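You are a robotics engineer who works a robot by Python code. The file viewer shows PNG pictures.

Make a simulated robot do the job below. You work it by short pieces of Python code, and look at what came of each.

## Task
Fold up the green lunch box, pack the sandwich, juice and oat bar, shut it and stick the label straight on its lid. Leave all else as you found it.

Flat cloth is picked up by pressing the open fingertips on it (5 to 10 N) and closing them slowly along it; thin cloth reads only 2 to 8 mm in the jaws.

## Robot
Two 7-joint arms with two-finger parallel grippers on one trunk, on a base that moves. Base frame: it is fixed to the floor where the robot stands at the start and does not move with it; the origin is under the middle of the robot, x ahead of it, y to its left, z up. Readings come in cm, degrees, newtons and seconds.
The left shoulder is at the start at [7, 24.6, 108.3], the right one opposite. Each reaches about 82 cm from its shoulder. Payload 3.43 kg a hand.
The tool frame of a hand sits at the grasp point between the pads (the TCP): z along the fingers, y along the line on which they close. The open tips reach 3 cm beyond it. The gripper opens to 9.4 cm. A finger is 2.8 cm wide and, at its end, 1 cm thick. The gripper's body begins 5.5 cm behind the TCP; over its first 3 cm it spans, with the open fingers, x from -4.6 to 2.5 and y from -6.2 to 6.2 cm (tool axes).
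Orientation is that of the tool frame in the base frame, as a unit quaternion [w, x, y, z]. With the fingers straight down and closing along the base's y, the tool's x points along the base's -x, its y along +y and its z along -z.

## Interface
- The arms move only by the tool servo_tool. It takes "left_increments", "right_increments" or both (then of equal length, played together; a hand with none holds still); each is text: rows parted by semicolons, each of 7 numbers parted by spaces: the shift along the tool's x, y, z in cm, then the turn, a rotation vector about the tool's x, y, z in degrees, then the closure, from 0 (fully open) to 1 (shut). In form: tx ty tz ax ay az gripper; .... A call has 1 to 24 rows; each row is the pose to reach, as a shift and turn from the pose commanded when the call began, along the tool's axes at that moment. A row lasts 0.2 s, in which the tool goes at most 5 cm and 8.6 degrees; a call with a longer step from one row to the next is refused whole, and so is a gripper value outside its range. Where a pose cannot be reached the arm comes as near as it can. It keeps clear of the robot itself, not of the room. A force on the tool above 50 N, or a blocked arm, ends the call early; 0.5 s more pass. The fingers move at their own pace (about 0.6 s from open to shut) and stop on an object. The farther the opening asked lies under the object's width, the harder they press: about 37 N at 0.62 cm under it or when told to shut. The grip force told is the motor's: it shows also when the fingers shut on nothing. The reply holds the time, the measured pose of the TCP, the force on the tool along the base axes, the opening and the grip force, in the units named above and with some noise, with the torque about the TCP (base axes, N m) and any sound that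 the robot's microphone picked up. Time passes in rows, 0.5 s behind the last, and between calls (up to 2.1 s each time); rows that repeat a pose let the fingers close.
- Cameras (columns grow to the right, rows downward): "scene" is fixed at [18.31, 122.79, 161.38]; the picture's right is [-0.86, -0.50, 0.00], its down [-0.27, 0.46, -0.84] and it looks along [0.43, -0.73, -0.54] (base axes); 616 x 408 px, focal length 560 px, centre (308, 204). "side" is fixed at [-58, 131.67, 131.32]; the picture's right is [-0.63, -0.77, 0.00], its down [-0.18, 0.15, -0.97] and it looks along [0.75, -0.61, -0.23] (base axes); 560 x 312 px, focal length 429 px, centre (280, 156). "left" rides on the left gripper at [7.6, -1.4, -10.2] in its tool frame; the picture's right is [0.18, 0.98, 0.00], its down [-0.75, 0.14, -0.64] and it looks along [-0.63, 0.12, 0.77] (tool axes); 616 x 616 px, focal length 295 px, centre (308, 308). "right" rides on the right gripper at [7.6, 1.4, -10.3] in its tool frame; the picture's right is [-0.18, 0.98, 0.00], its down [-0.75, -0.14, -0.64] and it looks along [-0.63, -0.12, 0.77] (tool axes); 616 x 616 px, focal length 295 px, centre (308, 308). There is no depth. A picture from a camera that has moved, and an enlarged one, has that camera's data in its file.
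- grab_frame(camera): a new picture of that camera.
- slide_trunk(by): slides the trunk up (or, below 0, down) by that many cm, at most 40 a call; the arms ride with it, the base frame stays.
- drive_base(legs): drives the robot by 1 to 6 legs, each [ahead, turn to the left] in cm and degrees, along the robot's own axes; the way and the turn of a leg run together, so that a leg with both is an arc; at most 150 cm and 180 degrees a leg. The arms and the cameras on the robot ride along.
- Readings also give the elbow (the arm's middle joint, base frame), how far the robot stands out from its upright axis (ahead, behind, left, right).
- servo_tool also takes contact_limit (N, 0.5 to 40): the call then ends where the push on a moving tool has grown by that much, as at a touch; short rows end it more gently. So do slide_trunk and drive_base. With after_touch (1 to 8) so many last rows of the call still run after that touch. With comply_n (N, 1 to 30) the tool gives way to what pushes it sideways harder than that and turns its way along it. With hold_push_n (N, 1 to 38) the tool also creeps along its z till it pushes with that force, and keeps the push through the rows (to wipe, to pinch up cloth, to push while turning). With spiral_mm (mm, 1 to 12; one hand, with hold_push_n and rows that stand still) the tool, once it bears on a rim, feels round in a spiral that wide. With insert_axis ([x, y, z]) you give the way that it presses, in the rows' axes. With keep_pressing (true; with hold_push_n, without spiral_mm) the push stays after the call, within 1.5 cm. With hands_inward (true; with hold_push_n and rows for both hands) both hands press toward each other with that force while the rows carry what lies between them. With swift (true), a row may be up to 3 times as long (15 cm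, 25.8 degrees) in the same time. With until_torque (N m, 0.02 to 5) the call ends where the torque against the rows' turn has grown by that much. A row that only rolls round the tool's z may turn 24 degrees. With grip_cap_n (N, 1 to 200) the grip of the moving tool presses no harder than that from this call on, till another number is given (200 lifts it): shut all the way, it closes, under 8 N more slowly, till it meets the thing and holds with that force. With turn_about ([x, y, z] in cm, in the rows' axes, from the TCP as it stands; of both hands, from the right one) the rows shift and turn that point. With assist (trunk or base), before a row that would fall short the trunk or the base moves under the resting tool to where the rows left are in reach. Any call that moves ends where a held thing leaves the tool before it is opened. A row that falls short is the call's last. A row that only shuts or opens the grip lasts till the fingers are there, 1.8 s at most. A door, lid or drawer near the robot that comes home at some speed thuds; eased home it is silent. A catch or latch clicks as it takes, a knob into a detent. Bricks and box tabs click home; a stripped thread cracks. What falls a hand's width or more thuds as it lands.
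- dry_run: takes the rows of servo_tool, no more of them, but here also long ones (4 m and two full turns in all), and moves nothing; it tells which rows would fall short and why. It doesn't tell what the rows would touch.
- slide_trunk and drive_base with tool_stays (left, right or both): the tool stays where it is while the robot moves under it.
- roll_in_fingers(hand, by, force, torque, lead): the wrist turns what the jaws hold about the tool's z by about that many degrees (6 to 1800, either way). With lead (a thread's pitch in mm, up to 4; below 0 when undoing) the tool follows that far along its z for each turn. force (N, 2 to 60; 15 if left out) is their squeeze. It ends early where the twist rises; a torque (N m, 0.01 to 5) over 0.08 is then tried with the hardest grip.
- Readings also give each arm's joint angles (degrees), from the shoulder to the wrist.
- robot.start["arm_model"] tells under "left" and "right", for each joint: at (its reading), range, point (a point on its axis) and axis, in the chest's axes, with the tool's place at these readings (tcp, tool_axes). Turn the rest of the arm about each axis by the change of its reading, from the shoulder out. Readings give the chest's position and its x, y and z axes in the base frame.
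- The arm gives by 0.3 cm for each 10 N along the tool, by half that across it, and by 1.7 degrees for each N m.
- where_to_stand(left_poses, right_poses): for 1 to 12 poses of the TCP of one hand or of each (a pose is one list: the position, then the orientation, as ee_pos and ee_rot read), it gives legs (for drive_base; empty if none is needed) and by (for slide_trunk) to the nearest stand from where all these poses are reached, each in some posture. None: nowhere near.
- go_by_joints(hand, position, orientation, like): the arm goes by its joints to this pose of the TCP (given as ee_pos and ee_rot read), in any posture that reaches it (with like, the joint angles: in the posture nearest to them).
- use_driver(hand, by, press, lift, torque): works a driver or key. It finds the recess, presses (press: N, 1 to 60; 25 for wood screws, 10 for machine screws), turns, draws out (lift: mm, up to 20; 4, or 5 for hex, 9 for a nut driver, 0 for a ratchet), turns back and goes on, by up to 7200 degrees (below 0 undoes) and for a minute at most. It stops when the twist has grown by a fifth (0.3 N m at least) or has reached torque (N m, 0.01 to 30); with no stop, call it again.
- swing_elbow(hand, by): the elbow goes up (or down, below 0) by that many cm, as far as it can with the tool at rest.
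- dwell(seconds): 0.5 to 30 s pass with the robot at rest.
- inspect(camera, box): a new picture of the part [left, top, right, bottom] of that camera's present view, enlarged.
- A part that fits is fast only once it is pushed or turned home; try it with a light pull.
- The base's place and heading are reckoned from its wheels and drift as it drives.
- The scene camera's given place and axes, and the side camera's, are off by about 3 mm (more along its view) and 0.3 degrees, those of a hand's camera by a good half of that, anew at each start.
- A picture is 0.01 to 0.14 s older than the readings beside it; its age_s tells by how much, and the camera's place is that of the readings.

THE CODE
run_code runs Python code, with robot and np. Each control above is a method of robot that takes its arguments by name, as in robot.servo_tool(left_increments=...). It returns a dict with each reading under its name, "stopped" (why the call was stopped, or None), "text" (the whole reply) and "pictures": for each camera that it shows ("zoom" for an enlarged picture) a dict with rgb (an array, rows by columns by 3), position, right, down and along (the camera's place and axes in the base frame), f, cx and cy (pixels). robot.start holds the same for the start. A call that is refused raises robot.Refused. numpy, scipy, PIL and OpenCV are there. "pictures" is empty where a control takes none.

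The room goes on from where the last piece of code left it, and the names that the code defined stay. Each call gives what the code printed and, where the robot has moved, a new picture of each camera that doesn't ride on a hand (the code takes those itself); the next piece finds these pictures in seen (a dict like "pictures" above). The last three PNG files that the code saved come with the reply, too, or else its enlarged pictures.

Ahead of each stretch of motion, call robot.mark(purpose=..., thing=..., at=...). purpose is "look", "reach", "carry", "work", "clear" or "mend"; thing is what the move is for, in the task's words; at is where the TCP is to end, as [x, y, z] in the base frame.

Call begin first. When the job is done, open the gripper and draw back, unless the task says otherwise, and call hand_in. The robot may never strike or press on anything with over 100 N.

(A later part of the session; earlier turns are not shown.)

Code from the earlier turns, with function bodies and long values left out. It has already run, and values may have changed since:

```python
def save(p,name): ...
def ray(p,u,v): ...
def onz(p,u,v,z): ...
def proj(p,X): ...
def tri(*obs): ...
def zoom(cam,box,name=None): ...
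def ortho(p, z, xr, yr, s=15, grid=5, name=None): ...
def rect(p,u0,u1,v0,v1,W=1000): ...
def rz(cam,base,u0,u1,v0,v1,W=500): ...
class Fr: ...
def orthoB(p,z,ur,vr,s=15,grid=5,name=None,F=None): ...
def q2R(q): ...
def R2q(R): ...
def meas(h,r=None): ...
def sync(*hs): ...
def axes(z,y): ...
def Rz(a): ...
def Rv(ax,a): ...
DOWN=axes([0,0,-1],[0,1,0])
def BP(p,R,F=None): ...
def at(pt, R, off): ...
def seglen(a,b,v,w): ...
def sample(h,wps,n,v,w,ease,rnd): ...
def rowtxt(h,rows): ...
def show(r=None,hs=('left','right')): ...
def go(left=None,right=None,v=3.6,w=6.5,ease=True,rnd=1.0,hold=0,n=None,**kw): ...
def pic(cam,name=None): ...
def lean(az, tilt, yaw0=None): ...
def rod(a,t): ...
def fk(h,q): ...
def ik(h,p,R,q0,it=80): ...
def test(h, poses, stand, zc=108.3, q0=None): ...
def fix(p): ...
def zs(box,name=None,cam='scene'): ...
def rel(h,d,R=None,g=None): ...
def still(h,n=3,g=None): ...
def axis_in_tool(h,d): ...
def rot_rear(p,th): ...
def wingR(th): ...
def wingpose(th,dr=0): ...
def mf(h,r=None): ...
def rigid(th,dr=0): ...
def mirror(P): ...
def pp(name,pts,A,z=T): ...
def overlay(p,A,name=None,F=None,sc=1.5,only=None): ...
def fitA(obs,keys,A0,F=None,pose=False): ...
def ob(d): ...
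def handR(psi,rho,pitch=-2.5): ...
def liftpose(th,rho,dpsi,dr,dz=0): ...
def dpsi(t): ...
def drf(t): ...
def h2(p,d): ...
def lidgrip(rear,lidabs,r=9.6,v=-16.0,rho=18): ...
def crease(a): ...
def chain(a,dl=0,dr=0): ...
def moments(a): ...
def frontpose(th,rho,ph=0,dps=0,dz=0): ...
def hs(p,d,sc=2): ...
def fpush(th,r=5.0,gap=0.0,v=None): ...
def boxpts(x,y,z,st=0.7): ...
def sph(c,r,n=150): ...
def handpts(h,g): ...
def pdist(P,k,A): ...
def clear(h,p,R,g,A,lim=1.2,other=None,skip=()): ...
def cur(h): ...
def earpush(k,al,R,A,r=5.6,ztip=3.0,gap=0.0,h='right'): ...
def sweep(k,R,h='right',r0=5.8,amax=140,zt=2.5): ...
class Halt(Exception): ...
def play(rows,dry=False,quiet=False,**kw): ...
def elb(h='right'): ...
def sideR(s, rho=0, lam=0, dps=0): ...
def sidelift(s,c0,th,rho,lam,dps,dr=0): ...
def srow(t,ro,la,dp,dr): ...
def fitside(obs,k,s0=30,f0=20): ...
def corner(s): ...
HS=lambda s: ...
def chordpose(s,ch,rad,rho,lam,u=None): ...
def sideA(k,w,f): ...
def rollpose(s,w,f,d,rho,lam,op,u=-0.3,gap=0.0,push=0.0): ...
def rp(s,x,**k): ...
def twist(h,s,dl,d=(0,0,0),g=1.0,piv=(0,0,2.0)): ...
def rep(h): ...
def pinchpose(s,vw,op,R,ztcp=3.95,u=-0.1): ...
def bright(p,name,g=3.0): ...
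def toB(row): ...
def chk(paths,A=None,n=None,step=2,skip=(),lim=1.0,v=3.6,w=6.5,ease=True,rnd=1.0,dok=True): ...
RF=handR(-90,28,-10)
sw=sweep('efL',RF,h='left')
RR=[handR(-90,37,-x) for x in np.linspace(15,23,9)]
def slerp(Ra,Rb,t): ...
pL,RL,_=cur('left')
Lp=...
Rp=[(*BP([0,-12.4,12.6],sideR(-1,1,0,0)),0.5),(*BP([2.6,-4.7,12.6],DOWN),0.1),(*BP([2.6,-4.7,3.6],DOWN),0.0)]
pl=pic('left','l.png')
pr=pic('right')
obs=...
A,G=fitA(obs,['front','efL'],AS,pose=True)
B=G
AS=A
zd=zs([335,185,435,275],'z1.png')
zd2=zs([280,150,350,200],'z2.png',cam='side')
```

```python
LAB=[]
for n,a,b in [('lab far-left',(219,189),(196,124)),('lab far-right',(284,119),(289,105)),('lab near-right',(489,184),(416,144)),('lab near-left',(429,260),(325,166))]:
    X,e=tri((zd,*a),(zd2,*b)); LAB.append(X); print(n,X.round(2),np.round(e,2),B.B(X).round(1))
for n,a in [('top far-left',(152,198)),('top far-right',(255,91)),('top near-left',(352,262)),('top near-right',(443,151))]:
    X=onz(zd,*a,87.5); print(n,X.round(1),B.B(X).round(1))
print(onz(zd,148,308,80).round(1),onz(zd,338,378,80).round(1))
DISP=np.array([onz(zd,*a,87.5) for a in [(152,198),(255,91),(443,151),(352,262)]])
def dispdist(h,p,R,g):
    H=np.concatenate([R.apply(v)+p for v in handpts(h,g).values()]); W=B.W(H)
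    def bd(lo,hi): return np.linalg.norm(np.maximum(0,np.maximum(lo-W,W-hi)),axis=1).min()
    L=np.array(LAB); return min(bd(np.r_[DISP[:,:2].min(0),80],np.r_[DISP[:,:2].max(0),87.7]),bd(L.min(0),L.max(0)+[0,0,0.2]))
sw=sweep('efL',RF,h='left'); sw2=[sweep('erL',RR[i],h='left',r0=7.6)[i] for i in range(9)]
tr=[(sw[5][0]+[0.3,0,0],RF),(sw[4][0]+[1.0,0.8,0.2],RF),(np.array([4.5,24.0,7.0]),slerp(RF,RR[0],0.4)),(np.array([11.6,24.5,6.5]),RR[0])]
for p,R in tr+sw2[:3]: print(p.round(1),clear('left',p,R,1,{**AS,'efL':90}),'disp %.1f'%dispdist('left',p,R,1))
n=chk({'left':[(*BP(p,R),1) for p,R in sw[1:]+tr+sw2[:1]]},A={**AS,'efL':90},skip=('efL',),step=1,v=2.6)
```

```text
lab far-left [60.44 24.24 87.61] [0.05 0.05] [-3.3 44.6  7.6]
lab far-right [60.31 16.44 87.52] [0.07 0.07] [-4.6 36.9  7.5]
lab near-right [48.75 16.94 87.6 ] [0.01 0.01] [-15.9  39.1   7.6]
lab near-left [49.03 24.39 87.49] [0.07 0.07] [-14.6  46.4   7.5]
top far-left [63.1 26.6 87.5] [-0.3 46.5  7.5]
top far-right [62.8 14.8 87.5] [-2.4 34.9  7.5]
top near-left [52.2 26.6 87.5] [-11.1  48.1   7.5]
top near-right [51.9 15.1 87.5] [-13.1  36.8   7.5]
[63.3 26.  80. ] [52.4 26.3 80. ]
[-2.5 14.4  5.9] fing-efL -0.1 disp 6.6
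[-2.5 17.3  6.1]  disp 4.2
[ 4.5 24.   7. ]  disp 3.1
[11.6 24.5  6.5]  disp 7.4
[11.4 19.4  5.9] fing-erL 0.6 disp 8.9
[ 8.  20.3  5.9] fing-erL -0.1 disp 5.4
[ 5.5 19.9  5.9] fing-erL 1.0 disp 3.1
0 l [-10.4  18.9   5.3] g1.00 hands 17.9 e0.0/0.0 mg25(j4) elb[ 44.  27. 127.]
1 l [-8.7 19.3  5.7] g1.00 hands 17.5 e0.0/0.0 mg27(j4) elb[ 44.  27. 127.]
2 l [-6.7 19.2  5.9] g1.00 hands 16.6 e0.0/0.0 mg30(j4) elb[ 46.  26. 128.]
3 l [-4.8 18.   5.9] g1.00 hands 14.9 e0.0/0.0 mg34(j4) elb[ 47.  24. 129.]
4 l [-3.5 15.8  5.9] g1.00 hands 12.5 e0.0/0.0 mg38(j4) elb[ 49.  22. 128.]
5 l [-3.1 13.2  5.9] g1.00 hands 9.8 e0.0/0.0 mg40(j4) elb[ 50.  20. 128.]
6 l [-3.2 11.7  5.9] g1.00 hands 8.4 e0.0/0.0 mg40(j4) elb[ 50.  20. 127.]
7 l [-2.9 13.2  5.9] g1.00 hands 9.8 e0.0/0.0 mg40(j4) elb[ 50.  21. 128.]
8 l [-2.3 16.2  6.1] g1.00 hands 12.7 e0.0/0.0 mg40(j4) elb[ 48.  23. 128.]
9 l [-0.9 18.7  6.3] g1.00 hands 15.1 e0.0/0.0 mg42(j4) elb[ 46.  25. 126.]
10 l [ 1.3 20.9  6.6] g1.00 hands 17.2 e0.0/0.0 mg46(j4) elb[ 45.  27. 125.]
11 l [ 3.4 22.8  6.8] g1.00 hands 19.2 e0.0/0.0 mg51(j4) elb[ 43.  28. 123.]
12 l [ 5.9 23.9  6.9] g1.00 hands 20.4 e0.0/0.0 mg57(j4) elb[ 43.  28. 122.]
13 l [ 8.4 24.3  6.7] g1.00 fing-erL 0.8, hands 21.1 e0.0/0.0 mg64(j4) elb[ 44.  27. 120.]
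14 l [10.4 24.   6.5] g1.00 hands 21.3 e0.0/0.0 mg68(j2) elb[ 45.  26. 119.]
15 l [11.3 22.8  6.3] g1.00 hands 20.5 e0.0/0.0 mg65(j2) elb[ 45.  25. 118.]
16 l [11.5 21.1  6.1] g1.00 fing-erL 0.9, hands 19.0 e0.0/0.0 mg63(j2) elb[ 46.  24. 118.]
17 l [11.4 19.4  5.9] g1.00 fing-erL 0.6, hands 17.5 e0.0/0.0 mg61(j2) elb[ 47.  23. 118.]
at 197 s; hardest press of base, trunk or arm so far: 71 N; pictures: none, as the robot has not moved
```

```python
robot.mark(purpose='work',thing='green lunch box: fold front left ear in',at=list(B.W(sw[-1][0])))
r=go(left=[(*BP(p,R),1) for p,R in sw[1:]],v=2.2,rnd=0.4)
tr=[(sw[6][0],RF),(sw[5][0]+[0.3,0,0],RF),(sw[4][0]+[1.0,0.8,0.2],RF),(np.array([4.5,24.4,7.0]),slerp(RF,RR[0],0.4)),(np.array([11.9,25.0,6.5]),RR[0]),(sw2[0][0]+[0.4,0,0],RR[0])]
robot.mark(purpose='reach',thing='green lunch box: rear left ear',at=list(B.W(sw2[0][0])))
r=go(left=[(*BP(p,R),1) for p,R in tr],v=3.0,rnd=0.6)
AS['efL']=90
pl=pic('left'); overlay(pl,AS,'o1.png'); zz=zs([320,80,450,230]); overlay(zz,AS,'o2.png',sc=1.3)
```

```text
L box [-4.02 10.49  6.01] z [ 0.16 -0.47 -0.87] y [0.98 0.   0.18] F [0.52 1.44 0.8 ] open 0.0 gf 28.8 err [-0.28  0.19  0.08] q [ 106.   18.   31.  105. -122.   -8.   26.]
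L box [11.73 19.57  6.1 ] z [ 0.21 -0.6  -0.77] y [0.97 0.   0.26] F [ 1.16 -0.38  0.9 ] open 0.0 gf 28.4 err [-0.06  0.12  0.21] q [ 100.   12.   11.   70. -138.   38.   24.]
at 203 s; hardest press of base, trunk or arm so far: 71 N; pictures: scene, side, o1.png, o2.png
```

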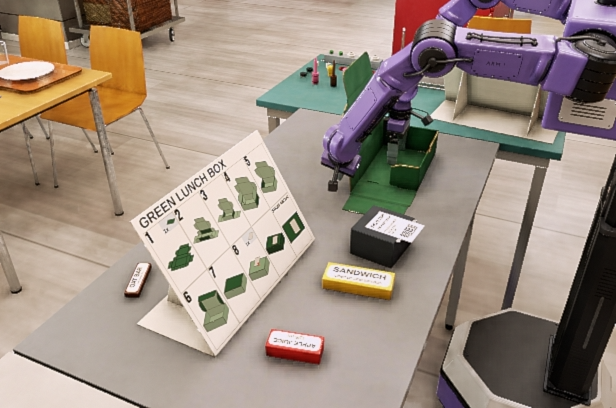

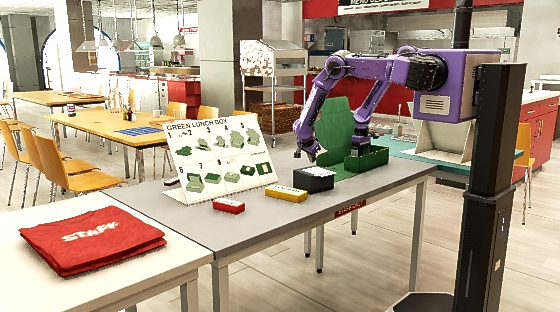

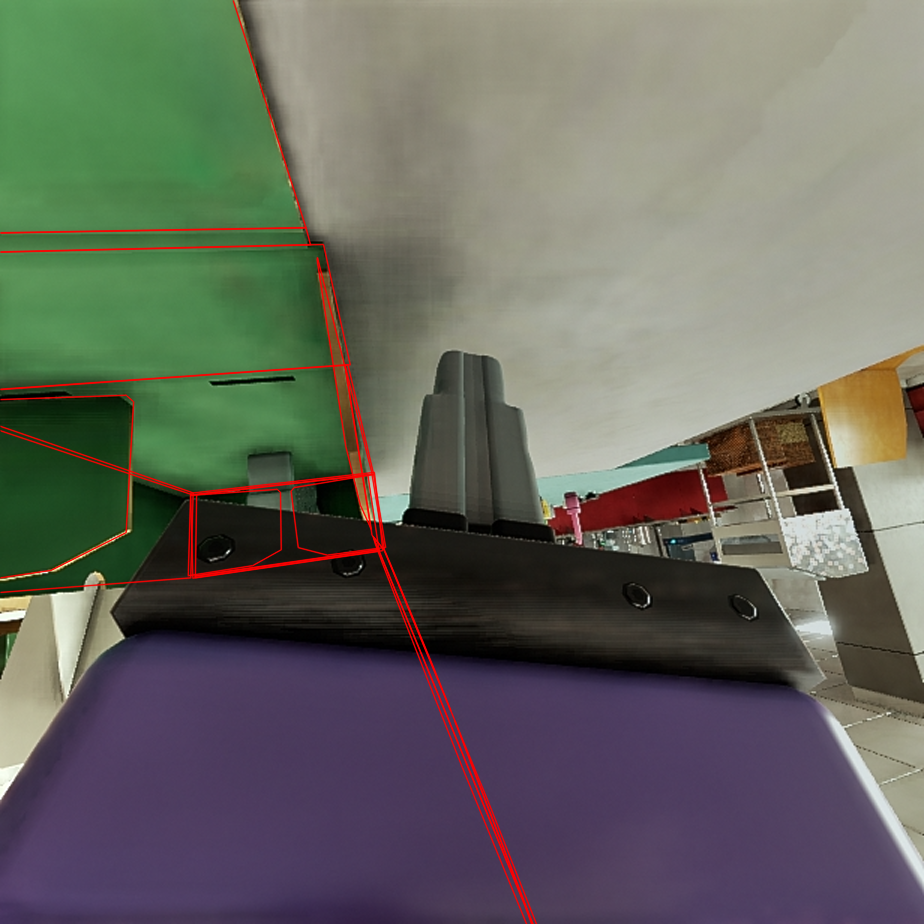

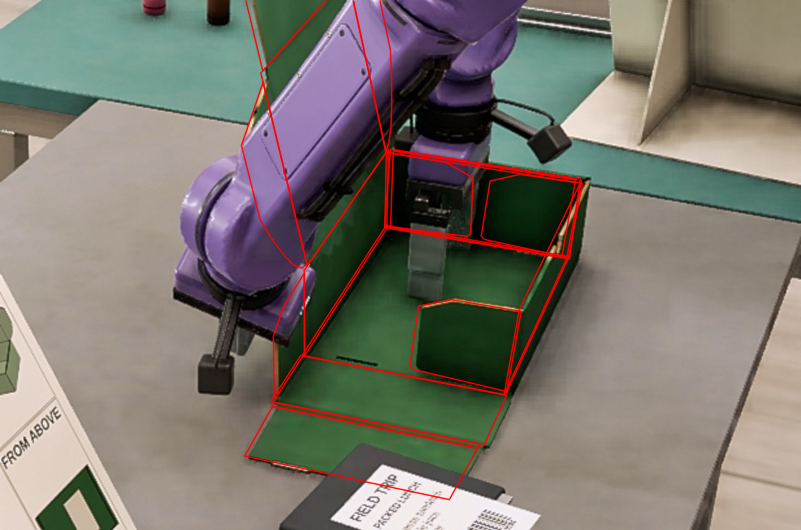

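```python
s=1; RS=sideR(s,0,0,-1.5); tipo=np.array([-1.4,-s*1.0,3])
ppre=at([1.9,29.4,0.9],RS,tipo); print(ppre)
tr=[(sw2[6][0],RR[6]),(sw2[5][0]+[-0.3,0,0],RR[5]),(sw2[4][0]+[-0.8,1.0,0.3],RR[4]),(np.array([0.8,24.5,7.5]),slerp(RR[4],RS,0.5)),(ppre+[0,0,2.2],slerp(RR[4],RS,0.9)),(ppre,RS)]
paths={'left':[(*BP(p,R),1) for p,R in sw2[1:]+tr]}
n=chk(paths,A={**AS,'erL':90},skip=('erL',),step=1,v=2.6)
print([round(dispdist('left',*toB(x)),1) for x in sample('left',paths['left'],n,3.6,6.5,True,1.0)])
c0=np.array([1.9,28.8,0.05])
for x in [(1.2,0,0,0),(3,4,0,0),(5,10,0,0),(9,15,7,.06),(16,22,15,.13),(32,22,20,.3)]:
    p,R=sidelift(s,c0,x[0],x[1],x[2],-1.5,x[3]); print(x,p.round(1),round(dispdist('left',p,R,1),1))
```

```text
[ 0.53 30.44  3.9 ]
0 l [10.2 19.8  5.9] g1.00 hands 17.3 e0.0/0.0 mg31(j2) elb[ 53.  12. 128.]
1 l [ 8.4 20.   5.9] g1.00 hands 16.9 e0.0/0.0 mg31(j2) elb[ 53.  12. 129.]
2 l [ 6.4 19.8  5.9] g1.00 hands 16.2 e0.0/0.0 mg32(j2) elb[ 52.  13. 130.]
3 l [ 4.6 18.8  5.9] g1.00 hands 15.0 e0.0/0.0 mg34(j2) elb[ 52.  13. 131.]
4 l [ 3.1 17.   5.9] g1.00 hands 13.2 e0.0/0.0 mg36(j2) elb[ 52.  14. 131.]
5 l [ 2.3 14.6  5.9] g1.00 hands 10.8 e0.0/0.0 mg38(j2) elb[ 52.  15. 130.]
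6 l [ 2.4 12.5  5.9] g1.00 hands 8.7 e0.0/0.0 mg38(j2) elb[ 52.  15. 130.]
7 l [ 2.4 12.6  5.9] g1.00 hands 8.7 e0.0/0.0 mg39(j2) elb[ 52.  15. 129.]
8 l [ 1.9 15.1  6. ] g1.00 hands 11.2 e0.0/0.0 mg45(j2) elb[ 51.  18. 129.]
9 l [ 1.8 17.5  6.2] g1.00 hands 13.6 e0.0/0.0 mg45(j4) elb[ 50.  19. 130.]
10 l [ 1.7 18.9  6.4] g1.00 hands 15.1 e0.0/0.0 mg43(j4) elb[ 50.  19. 131.]
11 l [ 1.5 20.   6.6] g1.00 hands 16.2 e0.0/0.0 mg41(j4) elb[ 50.  19. 132.]
12 l [ 1.4 21.   6.8] g1.00 hands 17.3 e0.0/0.0 mg39(j4) elb[ 50.  18. 133.]
13 l [ 1.2 22.1  7. ] g1.00 hands 18.4 e0.0/0.0 mg38(j4) elb[ 50.  16. 134.]
14 l [ 1.  23.1  7.2] g1.00 hands 19.0 e0.0/0.0 mg37(j4) elb[ 50.  15. 135.]
15 l [ 0.9 24.1  7.4] g1.00 hands 19.2 e0.0/0.0 mg37(j2) elb[ 50.  15. 136.]
16 l [ 0.8 25.2  7.3] g1.00 hands 19.5 e0.0/0.0 mg35(j2) elb[ 50.  14. 136.]
17 l [ 0.7 26.2  7.1] g1.00 hands 20.0 e0.0/0.0 mg34(j2) elb[ 50.  13. 136.]
18 l [ 0.7 27.2  6.9] g1.00 hands 20.5 e0.0/0.0 mg33(j2) elb[ 50.  13. 136.]
19 l [ 0.6 28.2  6.6] g1.00 hands 21.2 e0.0/0.0 mg33(j2) elb[ 51.  13. 136.]
20 l [ 0.6 29.1  6.4] g1.00 hands 21.9 e0.0/0.0 mg33(j2) elb[ 51.  13. 136.]
21 l [ 0.6 29.8  6.1] g1.00 hands 22.6 e0.0/0.0 mg33(j2) elb[ 51.  13. 136.]
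22 l [ 0.5 30.3  5.6] g1.00 hands 23.0 e0.0/0.0 mg32(j2) elb[ 51.  13. 135.]
23 l [ 0.5 30.4  4.8] g1.00 hands 23.2 e0.0/0.0 mg32(j2) elb[ 51.  13. 134.]
24 l [ 0.5 30.4  3.9] g1.00 fing-iL 0.8, fing-table 0.9, hands 23.3 e0.0/0.0 mg32(j2) elb[ 52.  12. 133.]
[np.float64(7.3), np.float64(5.1), np.float64(3.2), np.float64(2.9), np.float64(4.7), np.float64(6.5), np.float64(5.9), np.float64(3.3), np.float64(1.6), np.float64(1.6), np.float64(2.1), np.float64(2.7), np.float64(3.4), np.float64(4.2), np.float64(5.0), np.float64(5.6), np.float64(5.4), np.float64(4.7), np.float64(4.3), np.float64(4.0), np.float64(3.8), np.float64(3.3), np.float64(3.0), np.float64(2.4), np.float64(1.7)]
(1.2, 0, 0, 0) [ 0.5 29.8  3.4] 1.2
(3, 4, 0, 0) [ 0.3 29.8  3.8] 1.4
(5, 10, 0, 0) [ 0.  29.8  4.2] 1.4
(9, 15, 7, 0.06) [-0.2 29.9  4.9] 1.1
(16, 22, 15, 0.13) [-0.5 29.7  6.3] 1.0
(32, 22, 20, 0.3) [-0.5 27.9 10.2] 4.2
at 203 s; hardest press of base, trunk or arm so far: 71 N; pictures: none, as the robot has not moved
```

```python
robot.mark(purpose='work',thing='green lunch box: fold rear left ear in',at=list(B.W(sw2[-1][0])))
r=go(left=[(*BP(p,R),1) for p,R in sw2[1:]],v=2.2,rnd=0.4)
Ra=handR(-90,33,-21); Rb=handR(-85,27,-17)
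tr=[(sw2[6][0]+[0,0,0.2],RR[6]),(sw2[5][0]+[-0.3,0,0.5],Ra),(sw2[4][0]+[-0.8,1.0,0.9],Rb),(np.array([0.8,24.5,7.8]),slerp(Rb,RS,0.5)),(ppre+[0,0,2.2],slerp(Rb,RS,0.9)),(ppre,RS)]
wp=[(*BP(p,R),1) for p,R in tr]
print([round(float(dispdist('left',*toB(x))),1) for x in sample('left',wp,18,3.6,6.5,True,1.0)])
robot.mark(purpose='reach',thing='green lunch box: left side flap tip',at=list(B.W(ppre)))
r=go(left=wp,v=3.0,rnd=0.6)
AS['erL']=90
pl=pic('left'); overlay(pl,AS,'o1.png'); zz=zs([320,80,450,230]); overlay(zz,AS,'o2.png',sc=1.3)
```

```text
L box [ 3.01 11.23  5.96] z [ 0.32 -0.6  -0.74] y [0.92 0.   0.39] F [-1.43  6.59  0.6 ] open 0.0 gf 29.2 err [-0.02  0.43  0.09] q [  88.   34.   50.   95. -125.   -9.    1.]
[6.6, 5.3, 4.5, 4.3, 4.5, 4.9, 5.3, 5.9, 6.5, 7.1, 6.4, 5.4, 4.7, 4.3, 3.7, 3.2, 2.6, 1.7]
L box [ 0.45 30.46  4.05] z [ 0. -0. -1.] y [ 0.02  1.   -0.  ] F [-0.14 -0.28  0.1 ] open 0.0 gf 28.7 err [-0.08  0.03  0.15] q [103.  36.  34.  94. -66. -48.  62.]
at 209 s; hardest press of base, trunk or arm so far: 71 N; pictures: scene, side, o1.png, o2.png
```

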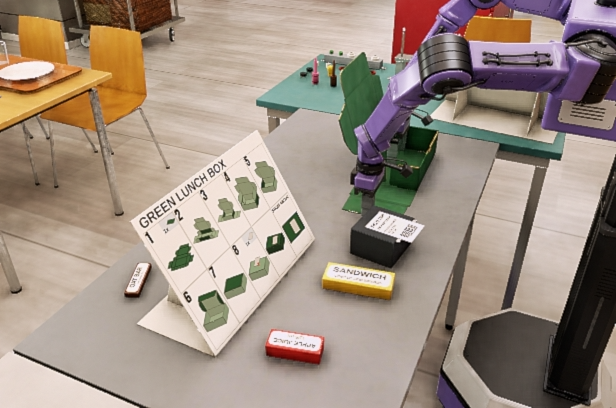

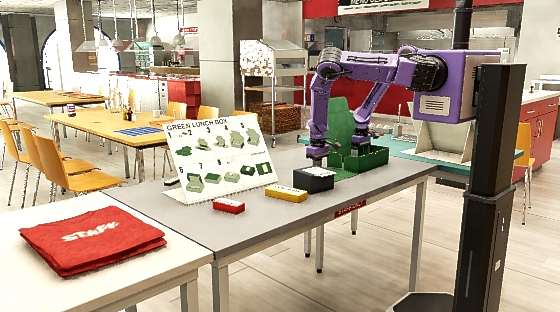

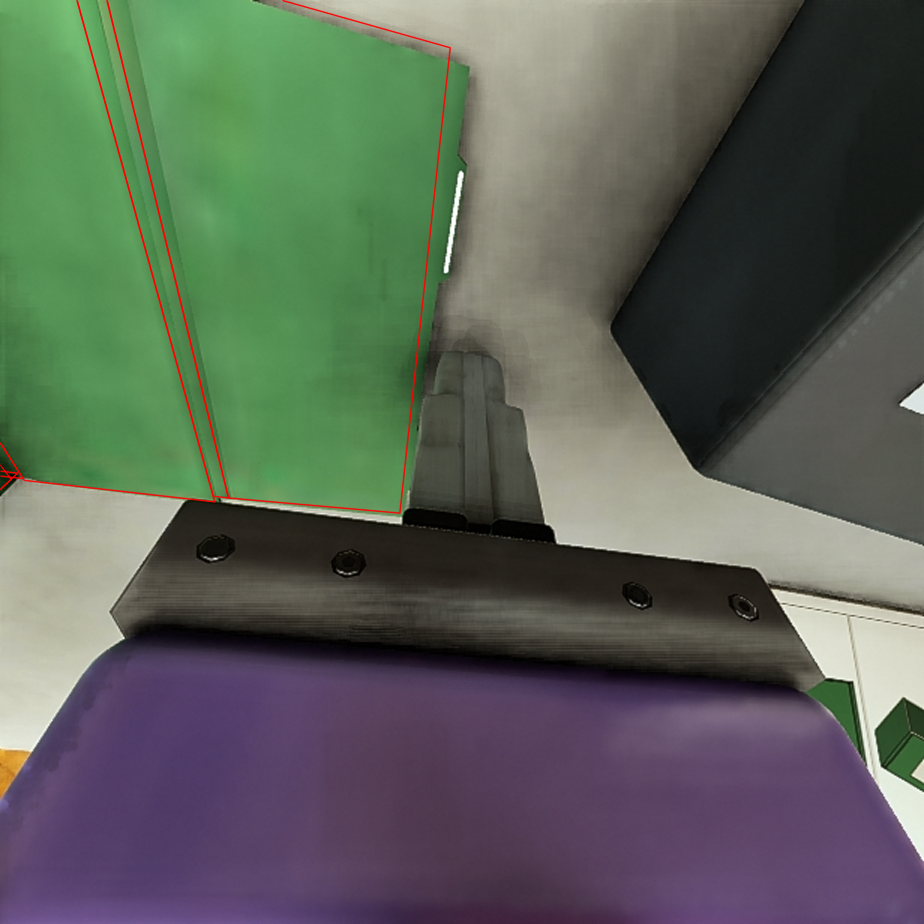

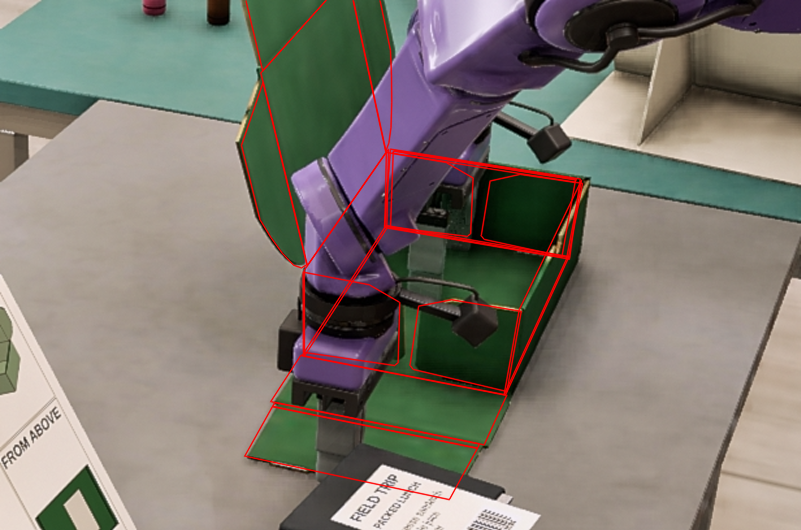

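```python
for uv in [(469,67),(461,152),(436,310),(409,490),(100,0),(127,0),(258,0),(217,499)]: print(uv,B.B(onz(pl,uv[0]/1.5,uv[1]/1.5,80.3)))
zz=zs([300,120,400,190],cam='side'); overlay(zz,AS,'o2.png',sc=1.5); save(zz,'z2.png')
pr=pic('right'); overlay(pr,AS,'o1.png')
```

```text
(469, 67) [-7.59 29.3   0.3 ]
(461, 152) [-5.94 29.38  0.3 ]
(436, 310) [-1.71 29.26  0.3 ]
(409, 490) [ 6.36 29.11  0.3 ]
(100, 0) [-7.34 21.11  0.3 ]
(127, 0) [-7.44 21.69  0.3 ]
(258, 0) [-7.91 24.54  0.3 ]
(217, 499) [ 8.33 20.75  0.3 ]
at 209 s; hardest press of base, trunk or arm so far: 71 N; pictures: o2.png, z2.png, o1.png
```

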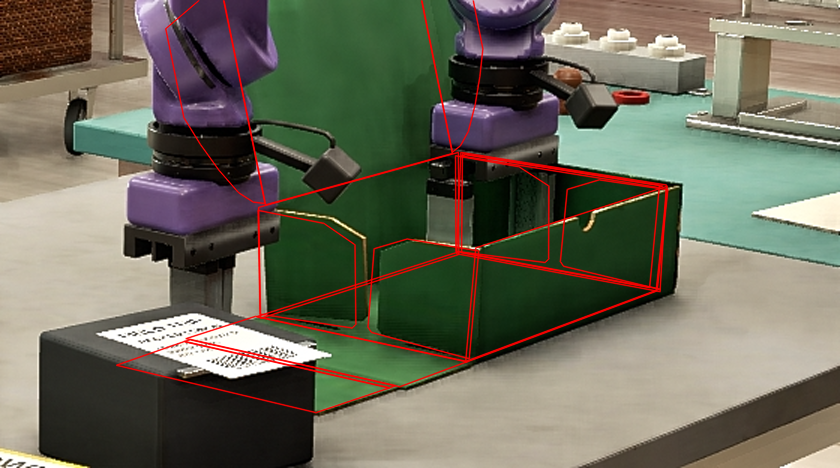

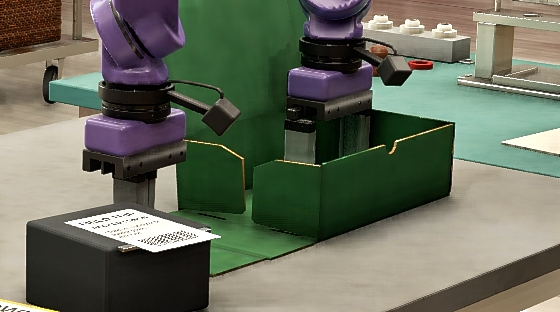

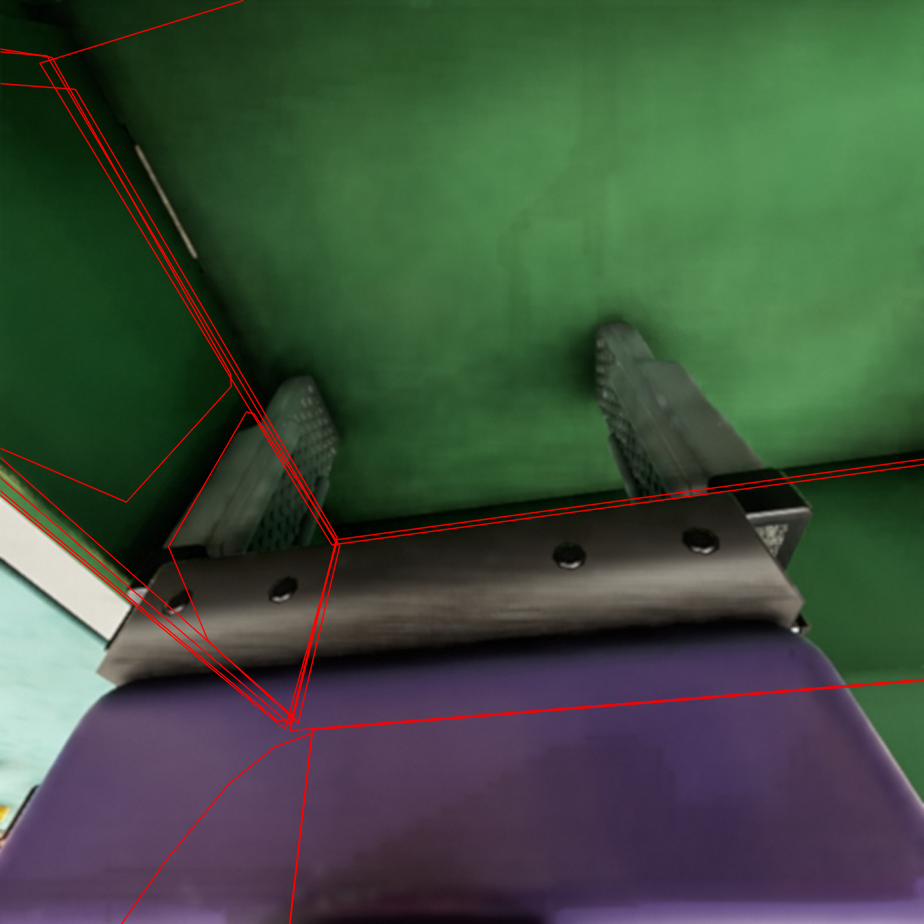

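```python
c_=B.W([0.05,21.55,0]); a_=B.a-1.1; o_=c_-Rz(a_).apply([0,21.25,0]); B=Fr(o_[0],o_[1],a_); print(B.x,B.y,B.a)
for uv in [(469,67),(436,310),(409,490),(100,0),(127,0),(217,499)]: print(uv,B.B(onz(pl,uv[0]/1.5,uv[1]/1.5,80.3)))
for uv in [(137,146),(196,257)]: print('bead',B.B(onz(pr,uv[0]/1.5,uv[1]/1.5,80.35)))
sync('left')
robot.mark(purpose='work',thing='green lunch box: raise left side wall',at=list(B.W(at([1.9,28.9,0.0],RS,tipo))))
r=go(left=[(*BP(at([1.9,29.2,0.45],RS,tipo),RS),1),(*BP(at([1.9,29.2,-0.15],RS,tipo),RS),1)],n=5,ease=False,contact_limit=2.0)
p,R=meas('left'); print('corner',B.B(p+R.apply(tipo)),mf('left'))
```

```text
69.93931450987009 -19.082439962073753 7.471840907625969
(469, 67) [-7.79 28.85  0.3 ]
(436, 310) [-1.91 28.93  0.3 ]
(409, 490) [ 6.17 28.93  0.3 ]
(100, 0) [-7.39 20.67  0.3 ]
(127, 0) [-7.49 21.25  0.3 ]
(217, 499) [ 8.29 20.61  0.3 ]
bead [ -6.05 -12.07   0.35]
bead [ -3.49 -12.08   0.35]
L box [ 0.54 30.28  2.96] z [ 0.  0. -1.] y [0.03 1.   0.  ] F [ 0.95 -1.23  0.3 ] open 0.0 gf 29.5 err [0. 0. 0.] q [101.  35.  34.  92. -66. -48.  60.]
STOPPED stopped in row 5 (left hand): the force on the tool changed by as much as was asked; the commanded pose now lies on the row's line, as far along as the tool got
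corner [ 1.93 29.25 -0.04] [ 0.95 -1.23  0.3 ]
at 211 s; hardest press of base, trunk or arm so far: 71 N; pictures: scene, side
```

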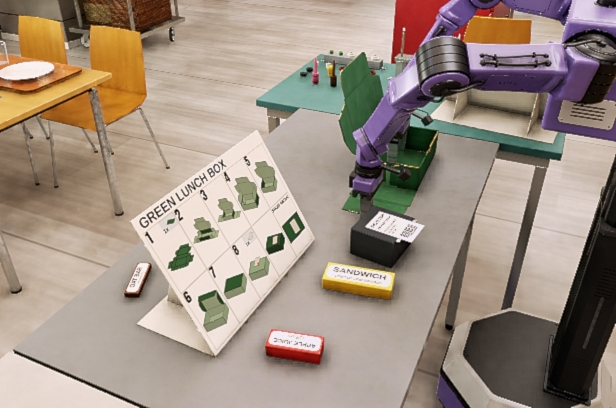

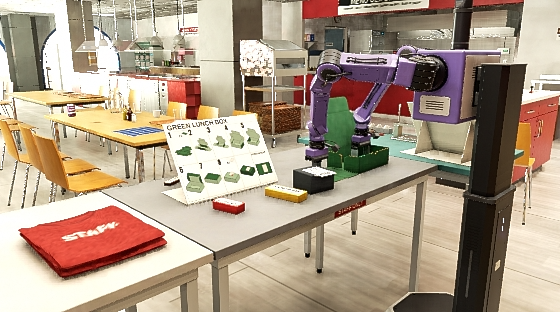

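```python
p,R,g=cur('left')
r=go(left=[(*BP(p+[0,-0.65,0.04],R),1)],n=4,hold=2,ease=False,contact_limit=6.0)
p,R=meas('left'); print('corner',B.B(p+R.apply(tipo)),mf('left'), 'cmd',cur('left')[0]+cur('left')[1].apply(tipo))
```

```text
L box [ 0.38 29.75  3.11] z [ 0.    0.01 -1.  ] y [0.03 1.   0.01] F [ 0.71  2.33 -1.4 ] open 0.0 gf 29.1 err [-0.16  0.12  0.11] q [102.  35.  34.  92. -66. -47.  61.]
  >> left_mean force: [0.01, 1.02, 0.18]
  >> right_mean force: [-3.37, -1.66, 22.7]
corner [ 1.77 28.72  0.11] [0.14 1.01 0.18] cmd [ 1.93 28.6   0.  ]
at 213 s; hardest press of base, trunk or arm so far: 71 N; pictures: scene, side
```

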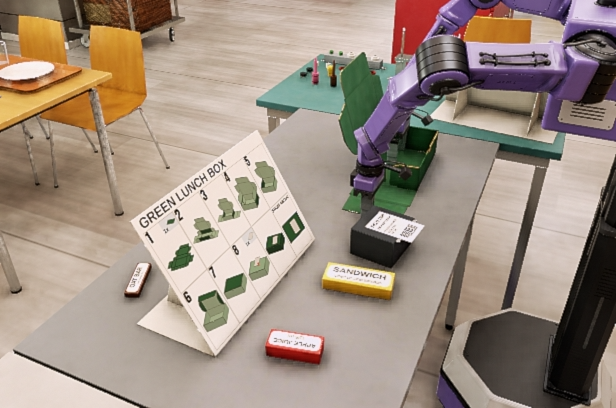

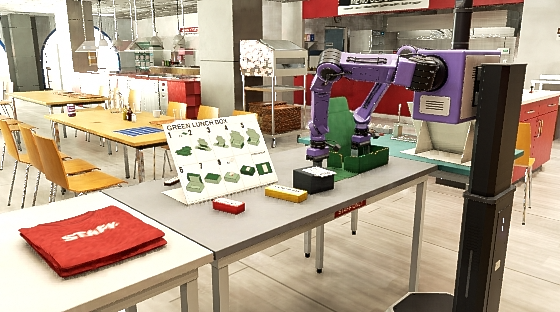

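```python
p,R,g=cur('left')
r=go(left=[(*BP(p+[0,-0.2,-0.1],R),1)],n=1,hold=3,ease=False)
p,R=meas('left'); print('corner',B.B(p+R.apply(tipo)),mf('left'), 'cmd',cur('left')[0]+cur('left')[1].apply(tipo))
zl=zoom('left',[230,160,370,300],'z1.png')
```

```text
L box [ 0.48 29.66  3.05] z [ 0.01  0.01 -1.  ] y [0.02 1.   0.01] F [0.87 5.84 2.  ] open 0.0 gf 28.9 err [-0.06  0.23  0.15] q [102.  34.  33.  92. -66. -47.  62.]
  >> left_mean force: [0.06, 6.14, 1.56]
  >> right_mean force: [-2.78, -2.39, 22.56]
corner [ 1.88 28.66  0.05] [0.86 6.08 1.56] cmd [ 1.93 28.4  -0.1 ]
at 214 s; hardest press of base, trunk or arm so far: 71 N; pictures: scene, side, z1.png
```

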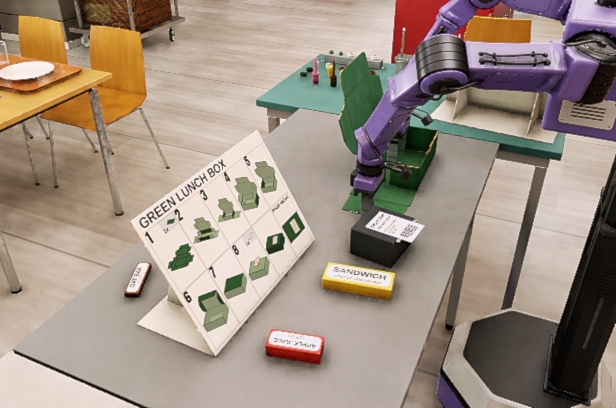

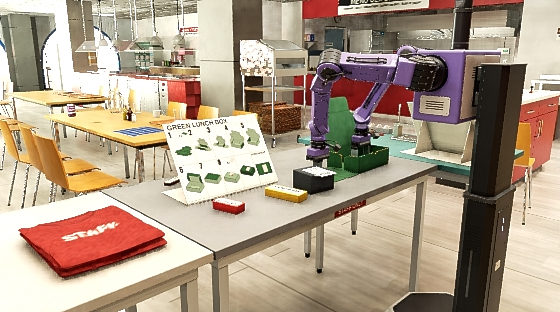

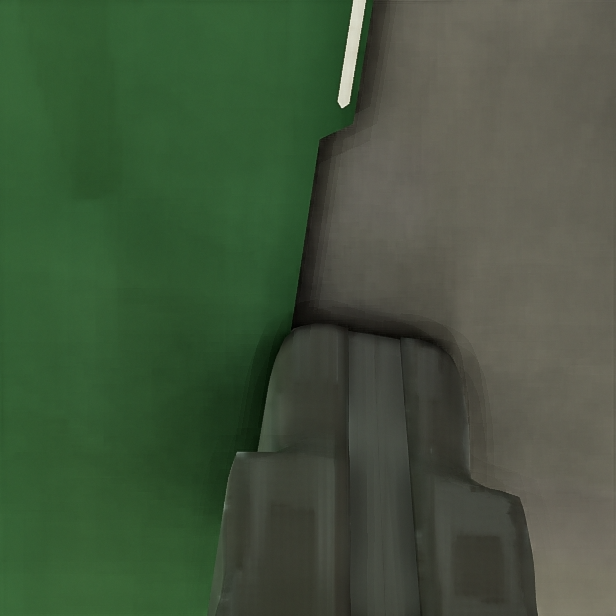

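```python
c0=np.array([1.93,28.44,-0.1])
L1=[(1.2,0,0,0),(3,4,0,0),(5,10,0,0)]
r=go(left=[(*BP(*sidelift(s,c0,x[0],x[1],x[2],-1.5,x[3])),1) for x in L1],n=7,ease=False,rnd=0.2)
pl=pic('left','l.png')
```

```text
L box [ 0.05 29.7   4.08] z [ 0.17  0.   -0.99] y [0.02 1.   0.01] F [0.72 7.77 1.4 ] open 0.0 gf 28.5 err [-0.    0.25  0.1 ] q [108.  34.  27. 102. -87. -37.  78.]
at 215 s; hardest press of base, trunk or arm so far: 71 N; pictures: scene, side, l.png
```

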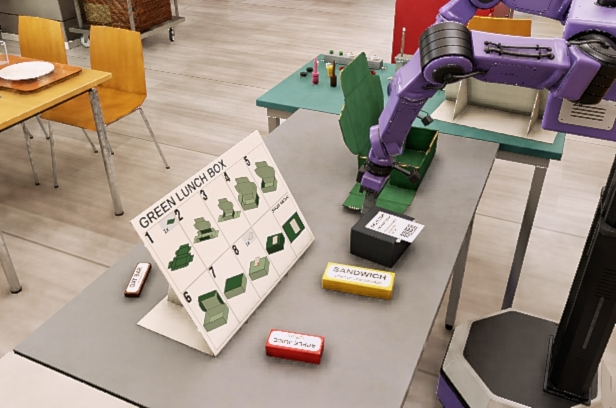

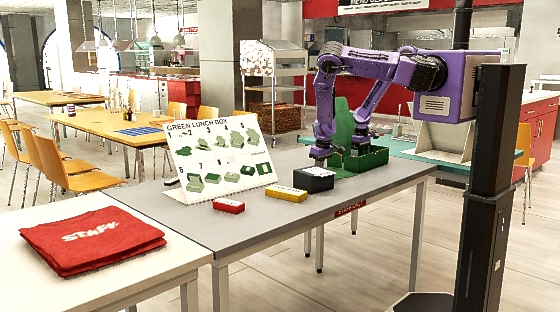

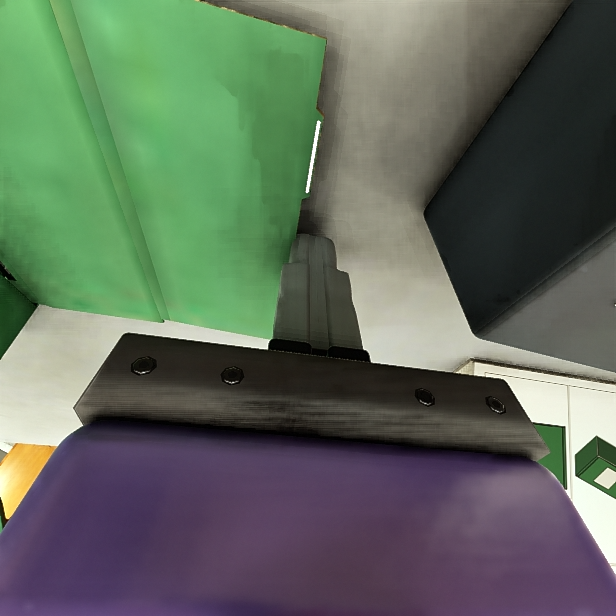

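```python
c0=np.array([1.93,28.5,-0.1])
L2=[(9,15,7,.06),(16,22,15,.13),(32,22,20,.3)]
r=go(left=[(*BP(*sidelift(s,c0,x[0],x[1],x[2],-1.5,x[3])),1) for x in L2],n=9,ease=False,rnd=0.3)
pl=pic('left','l.png')
p,R=meas('left'); c=B.B(p+R.apply(corner(s))); print(c, HS(s), np.linalg.norm((c-HS(s))[1:]), np.degrees(np.arctan2(c[2]-HS(s)[2],c[1]-12.8)))
```

```text
L box [-0.49 27.88  9.91] z [ 0.36 -0.33 -0.87] y [ 0.02  0.94 -0.34] F [0.92 3.21 1.8 ] open 0.0 gf 28.9 err [-0.04  0.14  0.04] q [ 115.   54.   28.  115. -110.  -23.   84.]
[-0.73 25.82  7.14] [ 0.   12.8   0.15] 14.780837001985546 28.23993964402498
at 218 s; hardest press of base, trunk or arm so far: 71 N; pictures: scene, side, l.png
```

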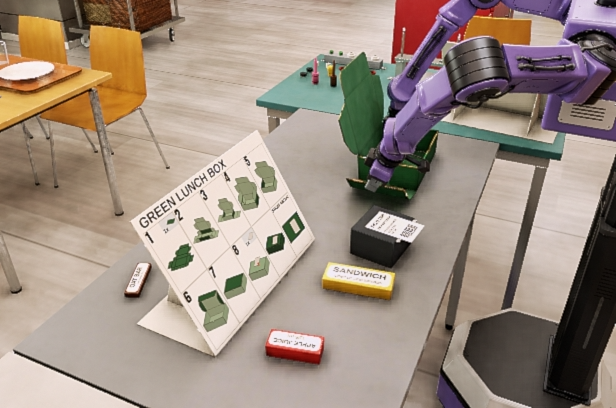

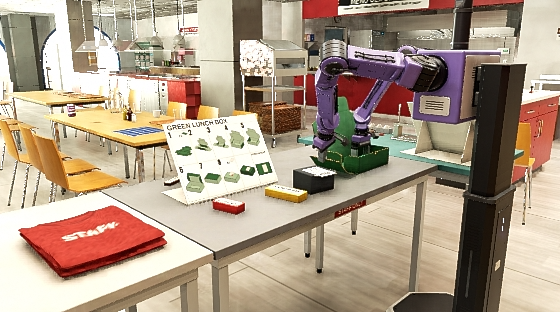

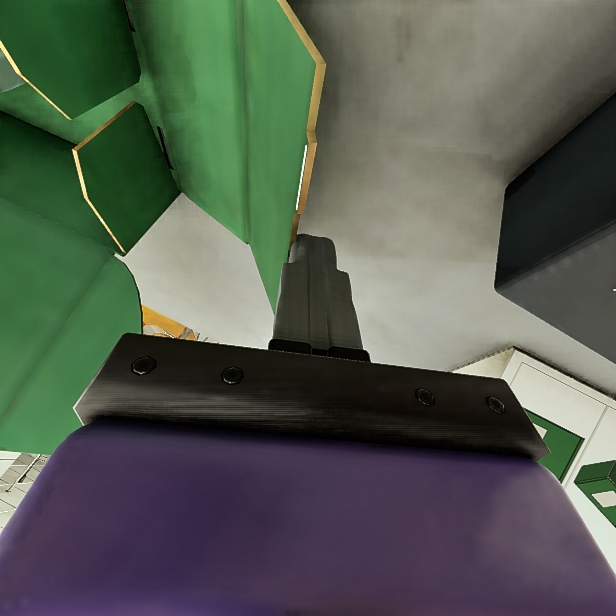

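```python
A=fitside([(pl,'iL',(-7.85,28.8),(316,62)),(pl,'sL',(8.5,20.6),(247,243))],'L')
A=fitA([(pl,'erL',(14.4,20.5),(73,150)),(pl,'erL',(8.95,20.5),(131,102)),(pl,'erL',(15.6,18.0),(84,199)),(pl,'erL',(15.95,12.55),(121,253)),(pl,'efL',(-14.4,20.5),(71,118)),(pl,'efL',(-15.6,18.0),(18,77))],['erL','efL','rear','front'],A)
overlay(pl,A,'o1.png')
```

```text
wall 17.0 fold 27.9 [ 0.  -2.6 -1.5  2. ]
{'erL': np.float64(95.0), 'efL': np.float64(93.4), 'rear': np.float64(84.5), 'front': np.float64(90.3)} res [-1.8  0.6  2.1 -1.9  0.7 -1.   5.3  0.6 -0.8 -0.1  2.6 -3.1]
at 218 s; hardest press of base, trunk or arm so far: 71 N; pictures: o1.png
```

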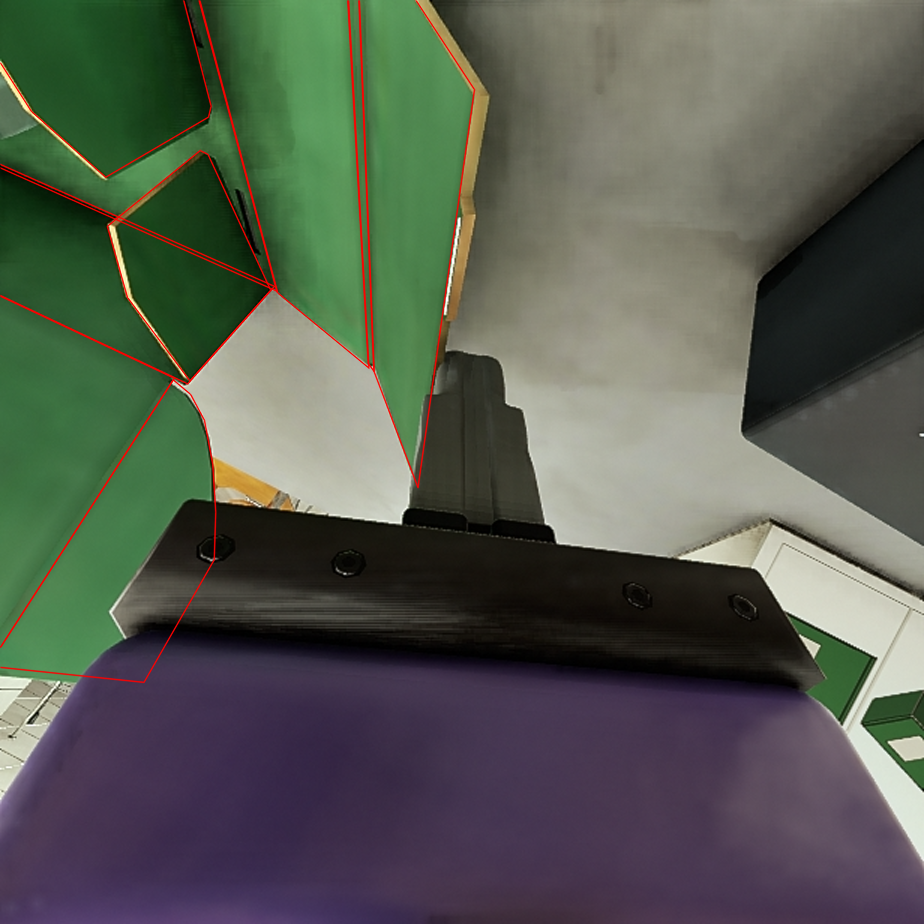

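```python
AS.update(erL=92,efL=92,rear=86,front=88.5)
u0=-0.73
C1=[chordpose(s,ch,14.7,22,lam) for ch,lam in [(38,21),(50,22),(62,23)]]
X=[(62,22,6.3,21,23,0),(76,22,6.3,20,22,0),(90,24,6.2,18,20,0),(91,45,5.8,16,18,1.5),(91,65,5.4,14,13,4.5),(91,78,5.5,13,8,7.2),(91,92,5.6,12,4,7.9),(90,108,5.7,12,1,7.3),(90,125,5.7,12,0,6.0),(90,145,5.7,11,0,4.25),(90,162,5.9,8,0,2.7)]
for p,R in C1: print(p.round(1))
for x in X:
    p,R,g=rollpose(s,*x); print(x,p.round(1),clear('left',p,R,g,sideA('L',x[0],x[1]),other=cur('right')))
q=test('left',C1+[rollpose(s,*x) for x in X],(B.B([20.23,-19.34,80])[0],B.B([20.23,-19.34,80])[1],5.1-B.a),zc=124.8)
```

```text
[-0.6 26.5 11.9]
[-0.6 24.4 14.1]
[-0.6 21.9 15.8]
(62, 22, 6.3, 21, 23, 0) [-0.3 19.5 16.6] fing-iL -0.1, hands 16.0
(76, 22, 6.3, 20, 22, 0) [-0.3 16.  17.4] fing-iL -0.1, hands 12.5
(90, 24, 6.2, 18, 20, 0) [-0.3 12.2 17.1] fing-iL -0.1, hands 8.4
(91, 45, 5.8, 16, 18, 1.5) [-0.3 10.9 15.3] fing-iL -0.1, hands 6.6
(91, 65, 5.4, 14, 13, 4.5) [-0.3 11.2 13.3] fing-tL 1.0, fing-iL -0.0, hands 6.3
(91, 78, 5.5, 13, 8, 7.2) [-0.3 11.7 12.2] fing-iL -0.0, hands 6.1
(91, 92, 5.6, 12, 4, 7.9) [-0.3 10.8 11.2] fing-iL 0.0, hands 4.7
(90, 108, 5.7, 12, 1, 7.3) [-0.3 10.5  9.9] fing-sL 1.2, fing-tL 1.2, fing-iL -0.0, hands 4.8
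(90, 125, 5.7, 12, 0, 6.0) [-0.3 10.5  8.3] fing-efL 1.0, fing-erL 1.0, fing-sL 0.5, fing-tL 0.5, fing-iL 0.0, hands 4.2
(90, 145, 5.7, 11, 0, 4.25) [-0.3 10.9  6.8] fing-efL 0.6, fing-erL 0.6, fing-sL 0.1, fing-tL 0.1, fing-iL -0.0, hands 4.2
(90, 162, 5.9, 8, 0, 2.7) [-0.3 11.5  5.7] fing-efL 0.4, fing-erL 0.4, fing-sL -0.1, fing-tL -0.1, fing-iL 0.0, hands 4.7
l [-0.6 26.5 11.9] err 0.0 0.0 q [ 105.   63.   43.  118. -107.  -34.   82.] margin 26 j4 elbow [-25.  55.  47.] wrist [-8. 33. 28.]
l [-0.6 24.4 14.1] err 0.0 0.0 q [ 101.   64.   52.  120. -104.  -40.   83.] margin 24 j4 elbow [-25.  55.  46.] wrist [-8. 31. 30.]
l [-0.6 21.9 15.8] err 0.0 0.0 q [  99.   62.   57.  121. -104.  -44.   87.] margin 23 j4 elbow [-25.  54.  46.] wrist [-8. 29. 32.]
l [-0.3 19.5 16.6] err 0.0 0.0 q [  98.   58.   60.  120. -101.  -46.   90.] margin 24 j4 elbow [-23.  53.  46.] wrist [-7. 26. 33.]
l [-0.3 16.  17.4] err 0.0 0.0 q [  98.   52.   62.  119. -100.  -50.   96.] margin 25 j4 elbow [-20.  51.  46.] wrist [-7. 23. 34.]
l [-0.3 12.2 17.1] err 0.0 0.0 q [ 99.  42.  62. 115. -97. -52. 101.] margin 29 j4 elbow [-18.  47.  47.] wrist [-6. 18. 34.]
l [-0.3 10.9 15.3] err 0.0 0.0 q [ 99.  37.  60. 111. -94. -52. 101.] margin 33 j4 elbow [-16.  45.  47.] wrist [-6. 17. 33.]
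l [-0.3 11.2 13.3] err 0.0 0.0 q [100.  32.  56. 108. -91. -53. 100.] margin 36 j4 elbow [-15.  43.  48.] wrist [-5. 15. 31.]
l [-0.3 11.7 12.2] err 0.0 0.0 q [102.  28.  53. 106. -87. -55. 100.] margin 38 j4 elbow [-14.  41.  49.] wrist [-5. 14. 31.]
l [-0.3 10.8 11.2] err 0.0 0.0 q [102.  22.  51. 102. -84. -57. 101.] margin 42 j4 elbow [-13.  38.  49.] wrist [-4. 12. 30.]
l [-0.3 10.5  9.9] err 0.0 0.0 q [101.  18.  50.  99. -83. -58. 102.] margin 41 j2 elbow [-13.  36.  49.] wrist [-4. 11. 28.]
l [-0.3 10.5  8.3] err 0.0 0.0 q [ 99.  17.  49.  97. -84. -58. 103.] margin 40 j2 elbow [-13.  36.  48.] wrist [-4. 10. 27.]
l [-0.3 10.9  6.8] err 0.0 0.0 q [ 97.  17.  49.  95. -84. -57. 101.] margin 40 j2 elbow [-13.  36.  47.] wrist [-4. 11. 25.]
l [-0.3 11.5  5.7] err 0.0 0.0 q [ 96.  17.  48.  93. -80. -56.  96.] margin 40 j2 elbow [-13.  36.  46.] wrist [-3. 12. 24.]
at 218 s; hardest press of base, trunk or arm so far: 71 N; pictures: none, as the robot has not moved
```

```python
wp=[(*BP(p,R),1) for p,R in C1[:2]]+[rp(s,x) for x in X[:5]]
robot.mark(purpose='work',thing='green lunch box: raise left side wall, roll flap over',at=list(wp[-1][0]))
r=go(left=wp,v=1.6,w=4,rnd=0.5)
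pl=pic('left'); overlay(pl,sideA('L',91,65),'o1.png'); zz=zs([320,80,450,230]); overlay(zz,sideA('L',91,65),'o2.png',sc=1.3)
```

```text
L box [-0.31 11.08 13.59] z [ 0.24 -0.23 -0.94] y [-0.    0.97 -0.23] F [ 0.65 -1.19  3.1 ] open 4.52 gf 0.9 err [-0.01 -0.11  0.3 ] q [113.  22.  42. 107. -85. -38.  98.]
at 221 s; hardest press of base, trunk or arm so far: 71 N; pictures: scene, side, o1.png, o2.png
```

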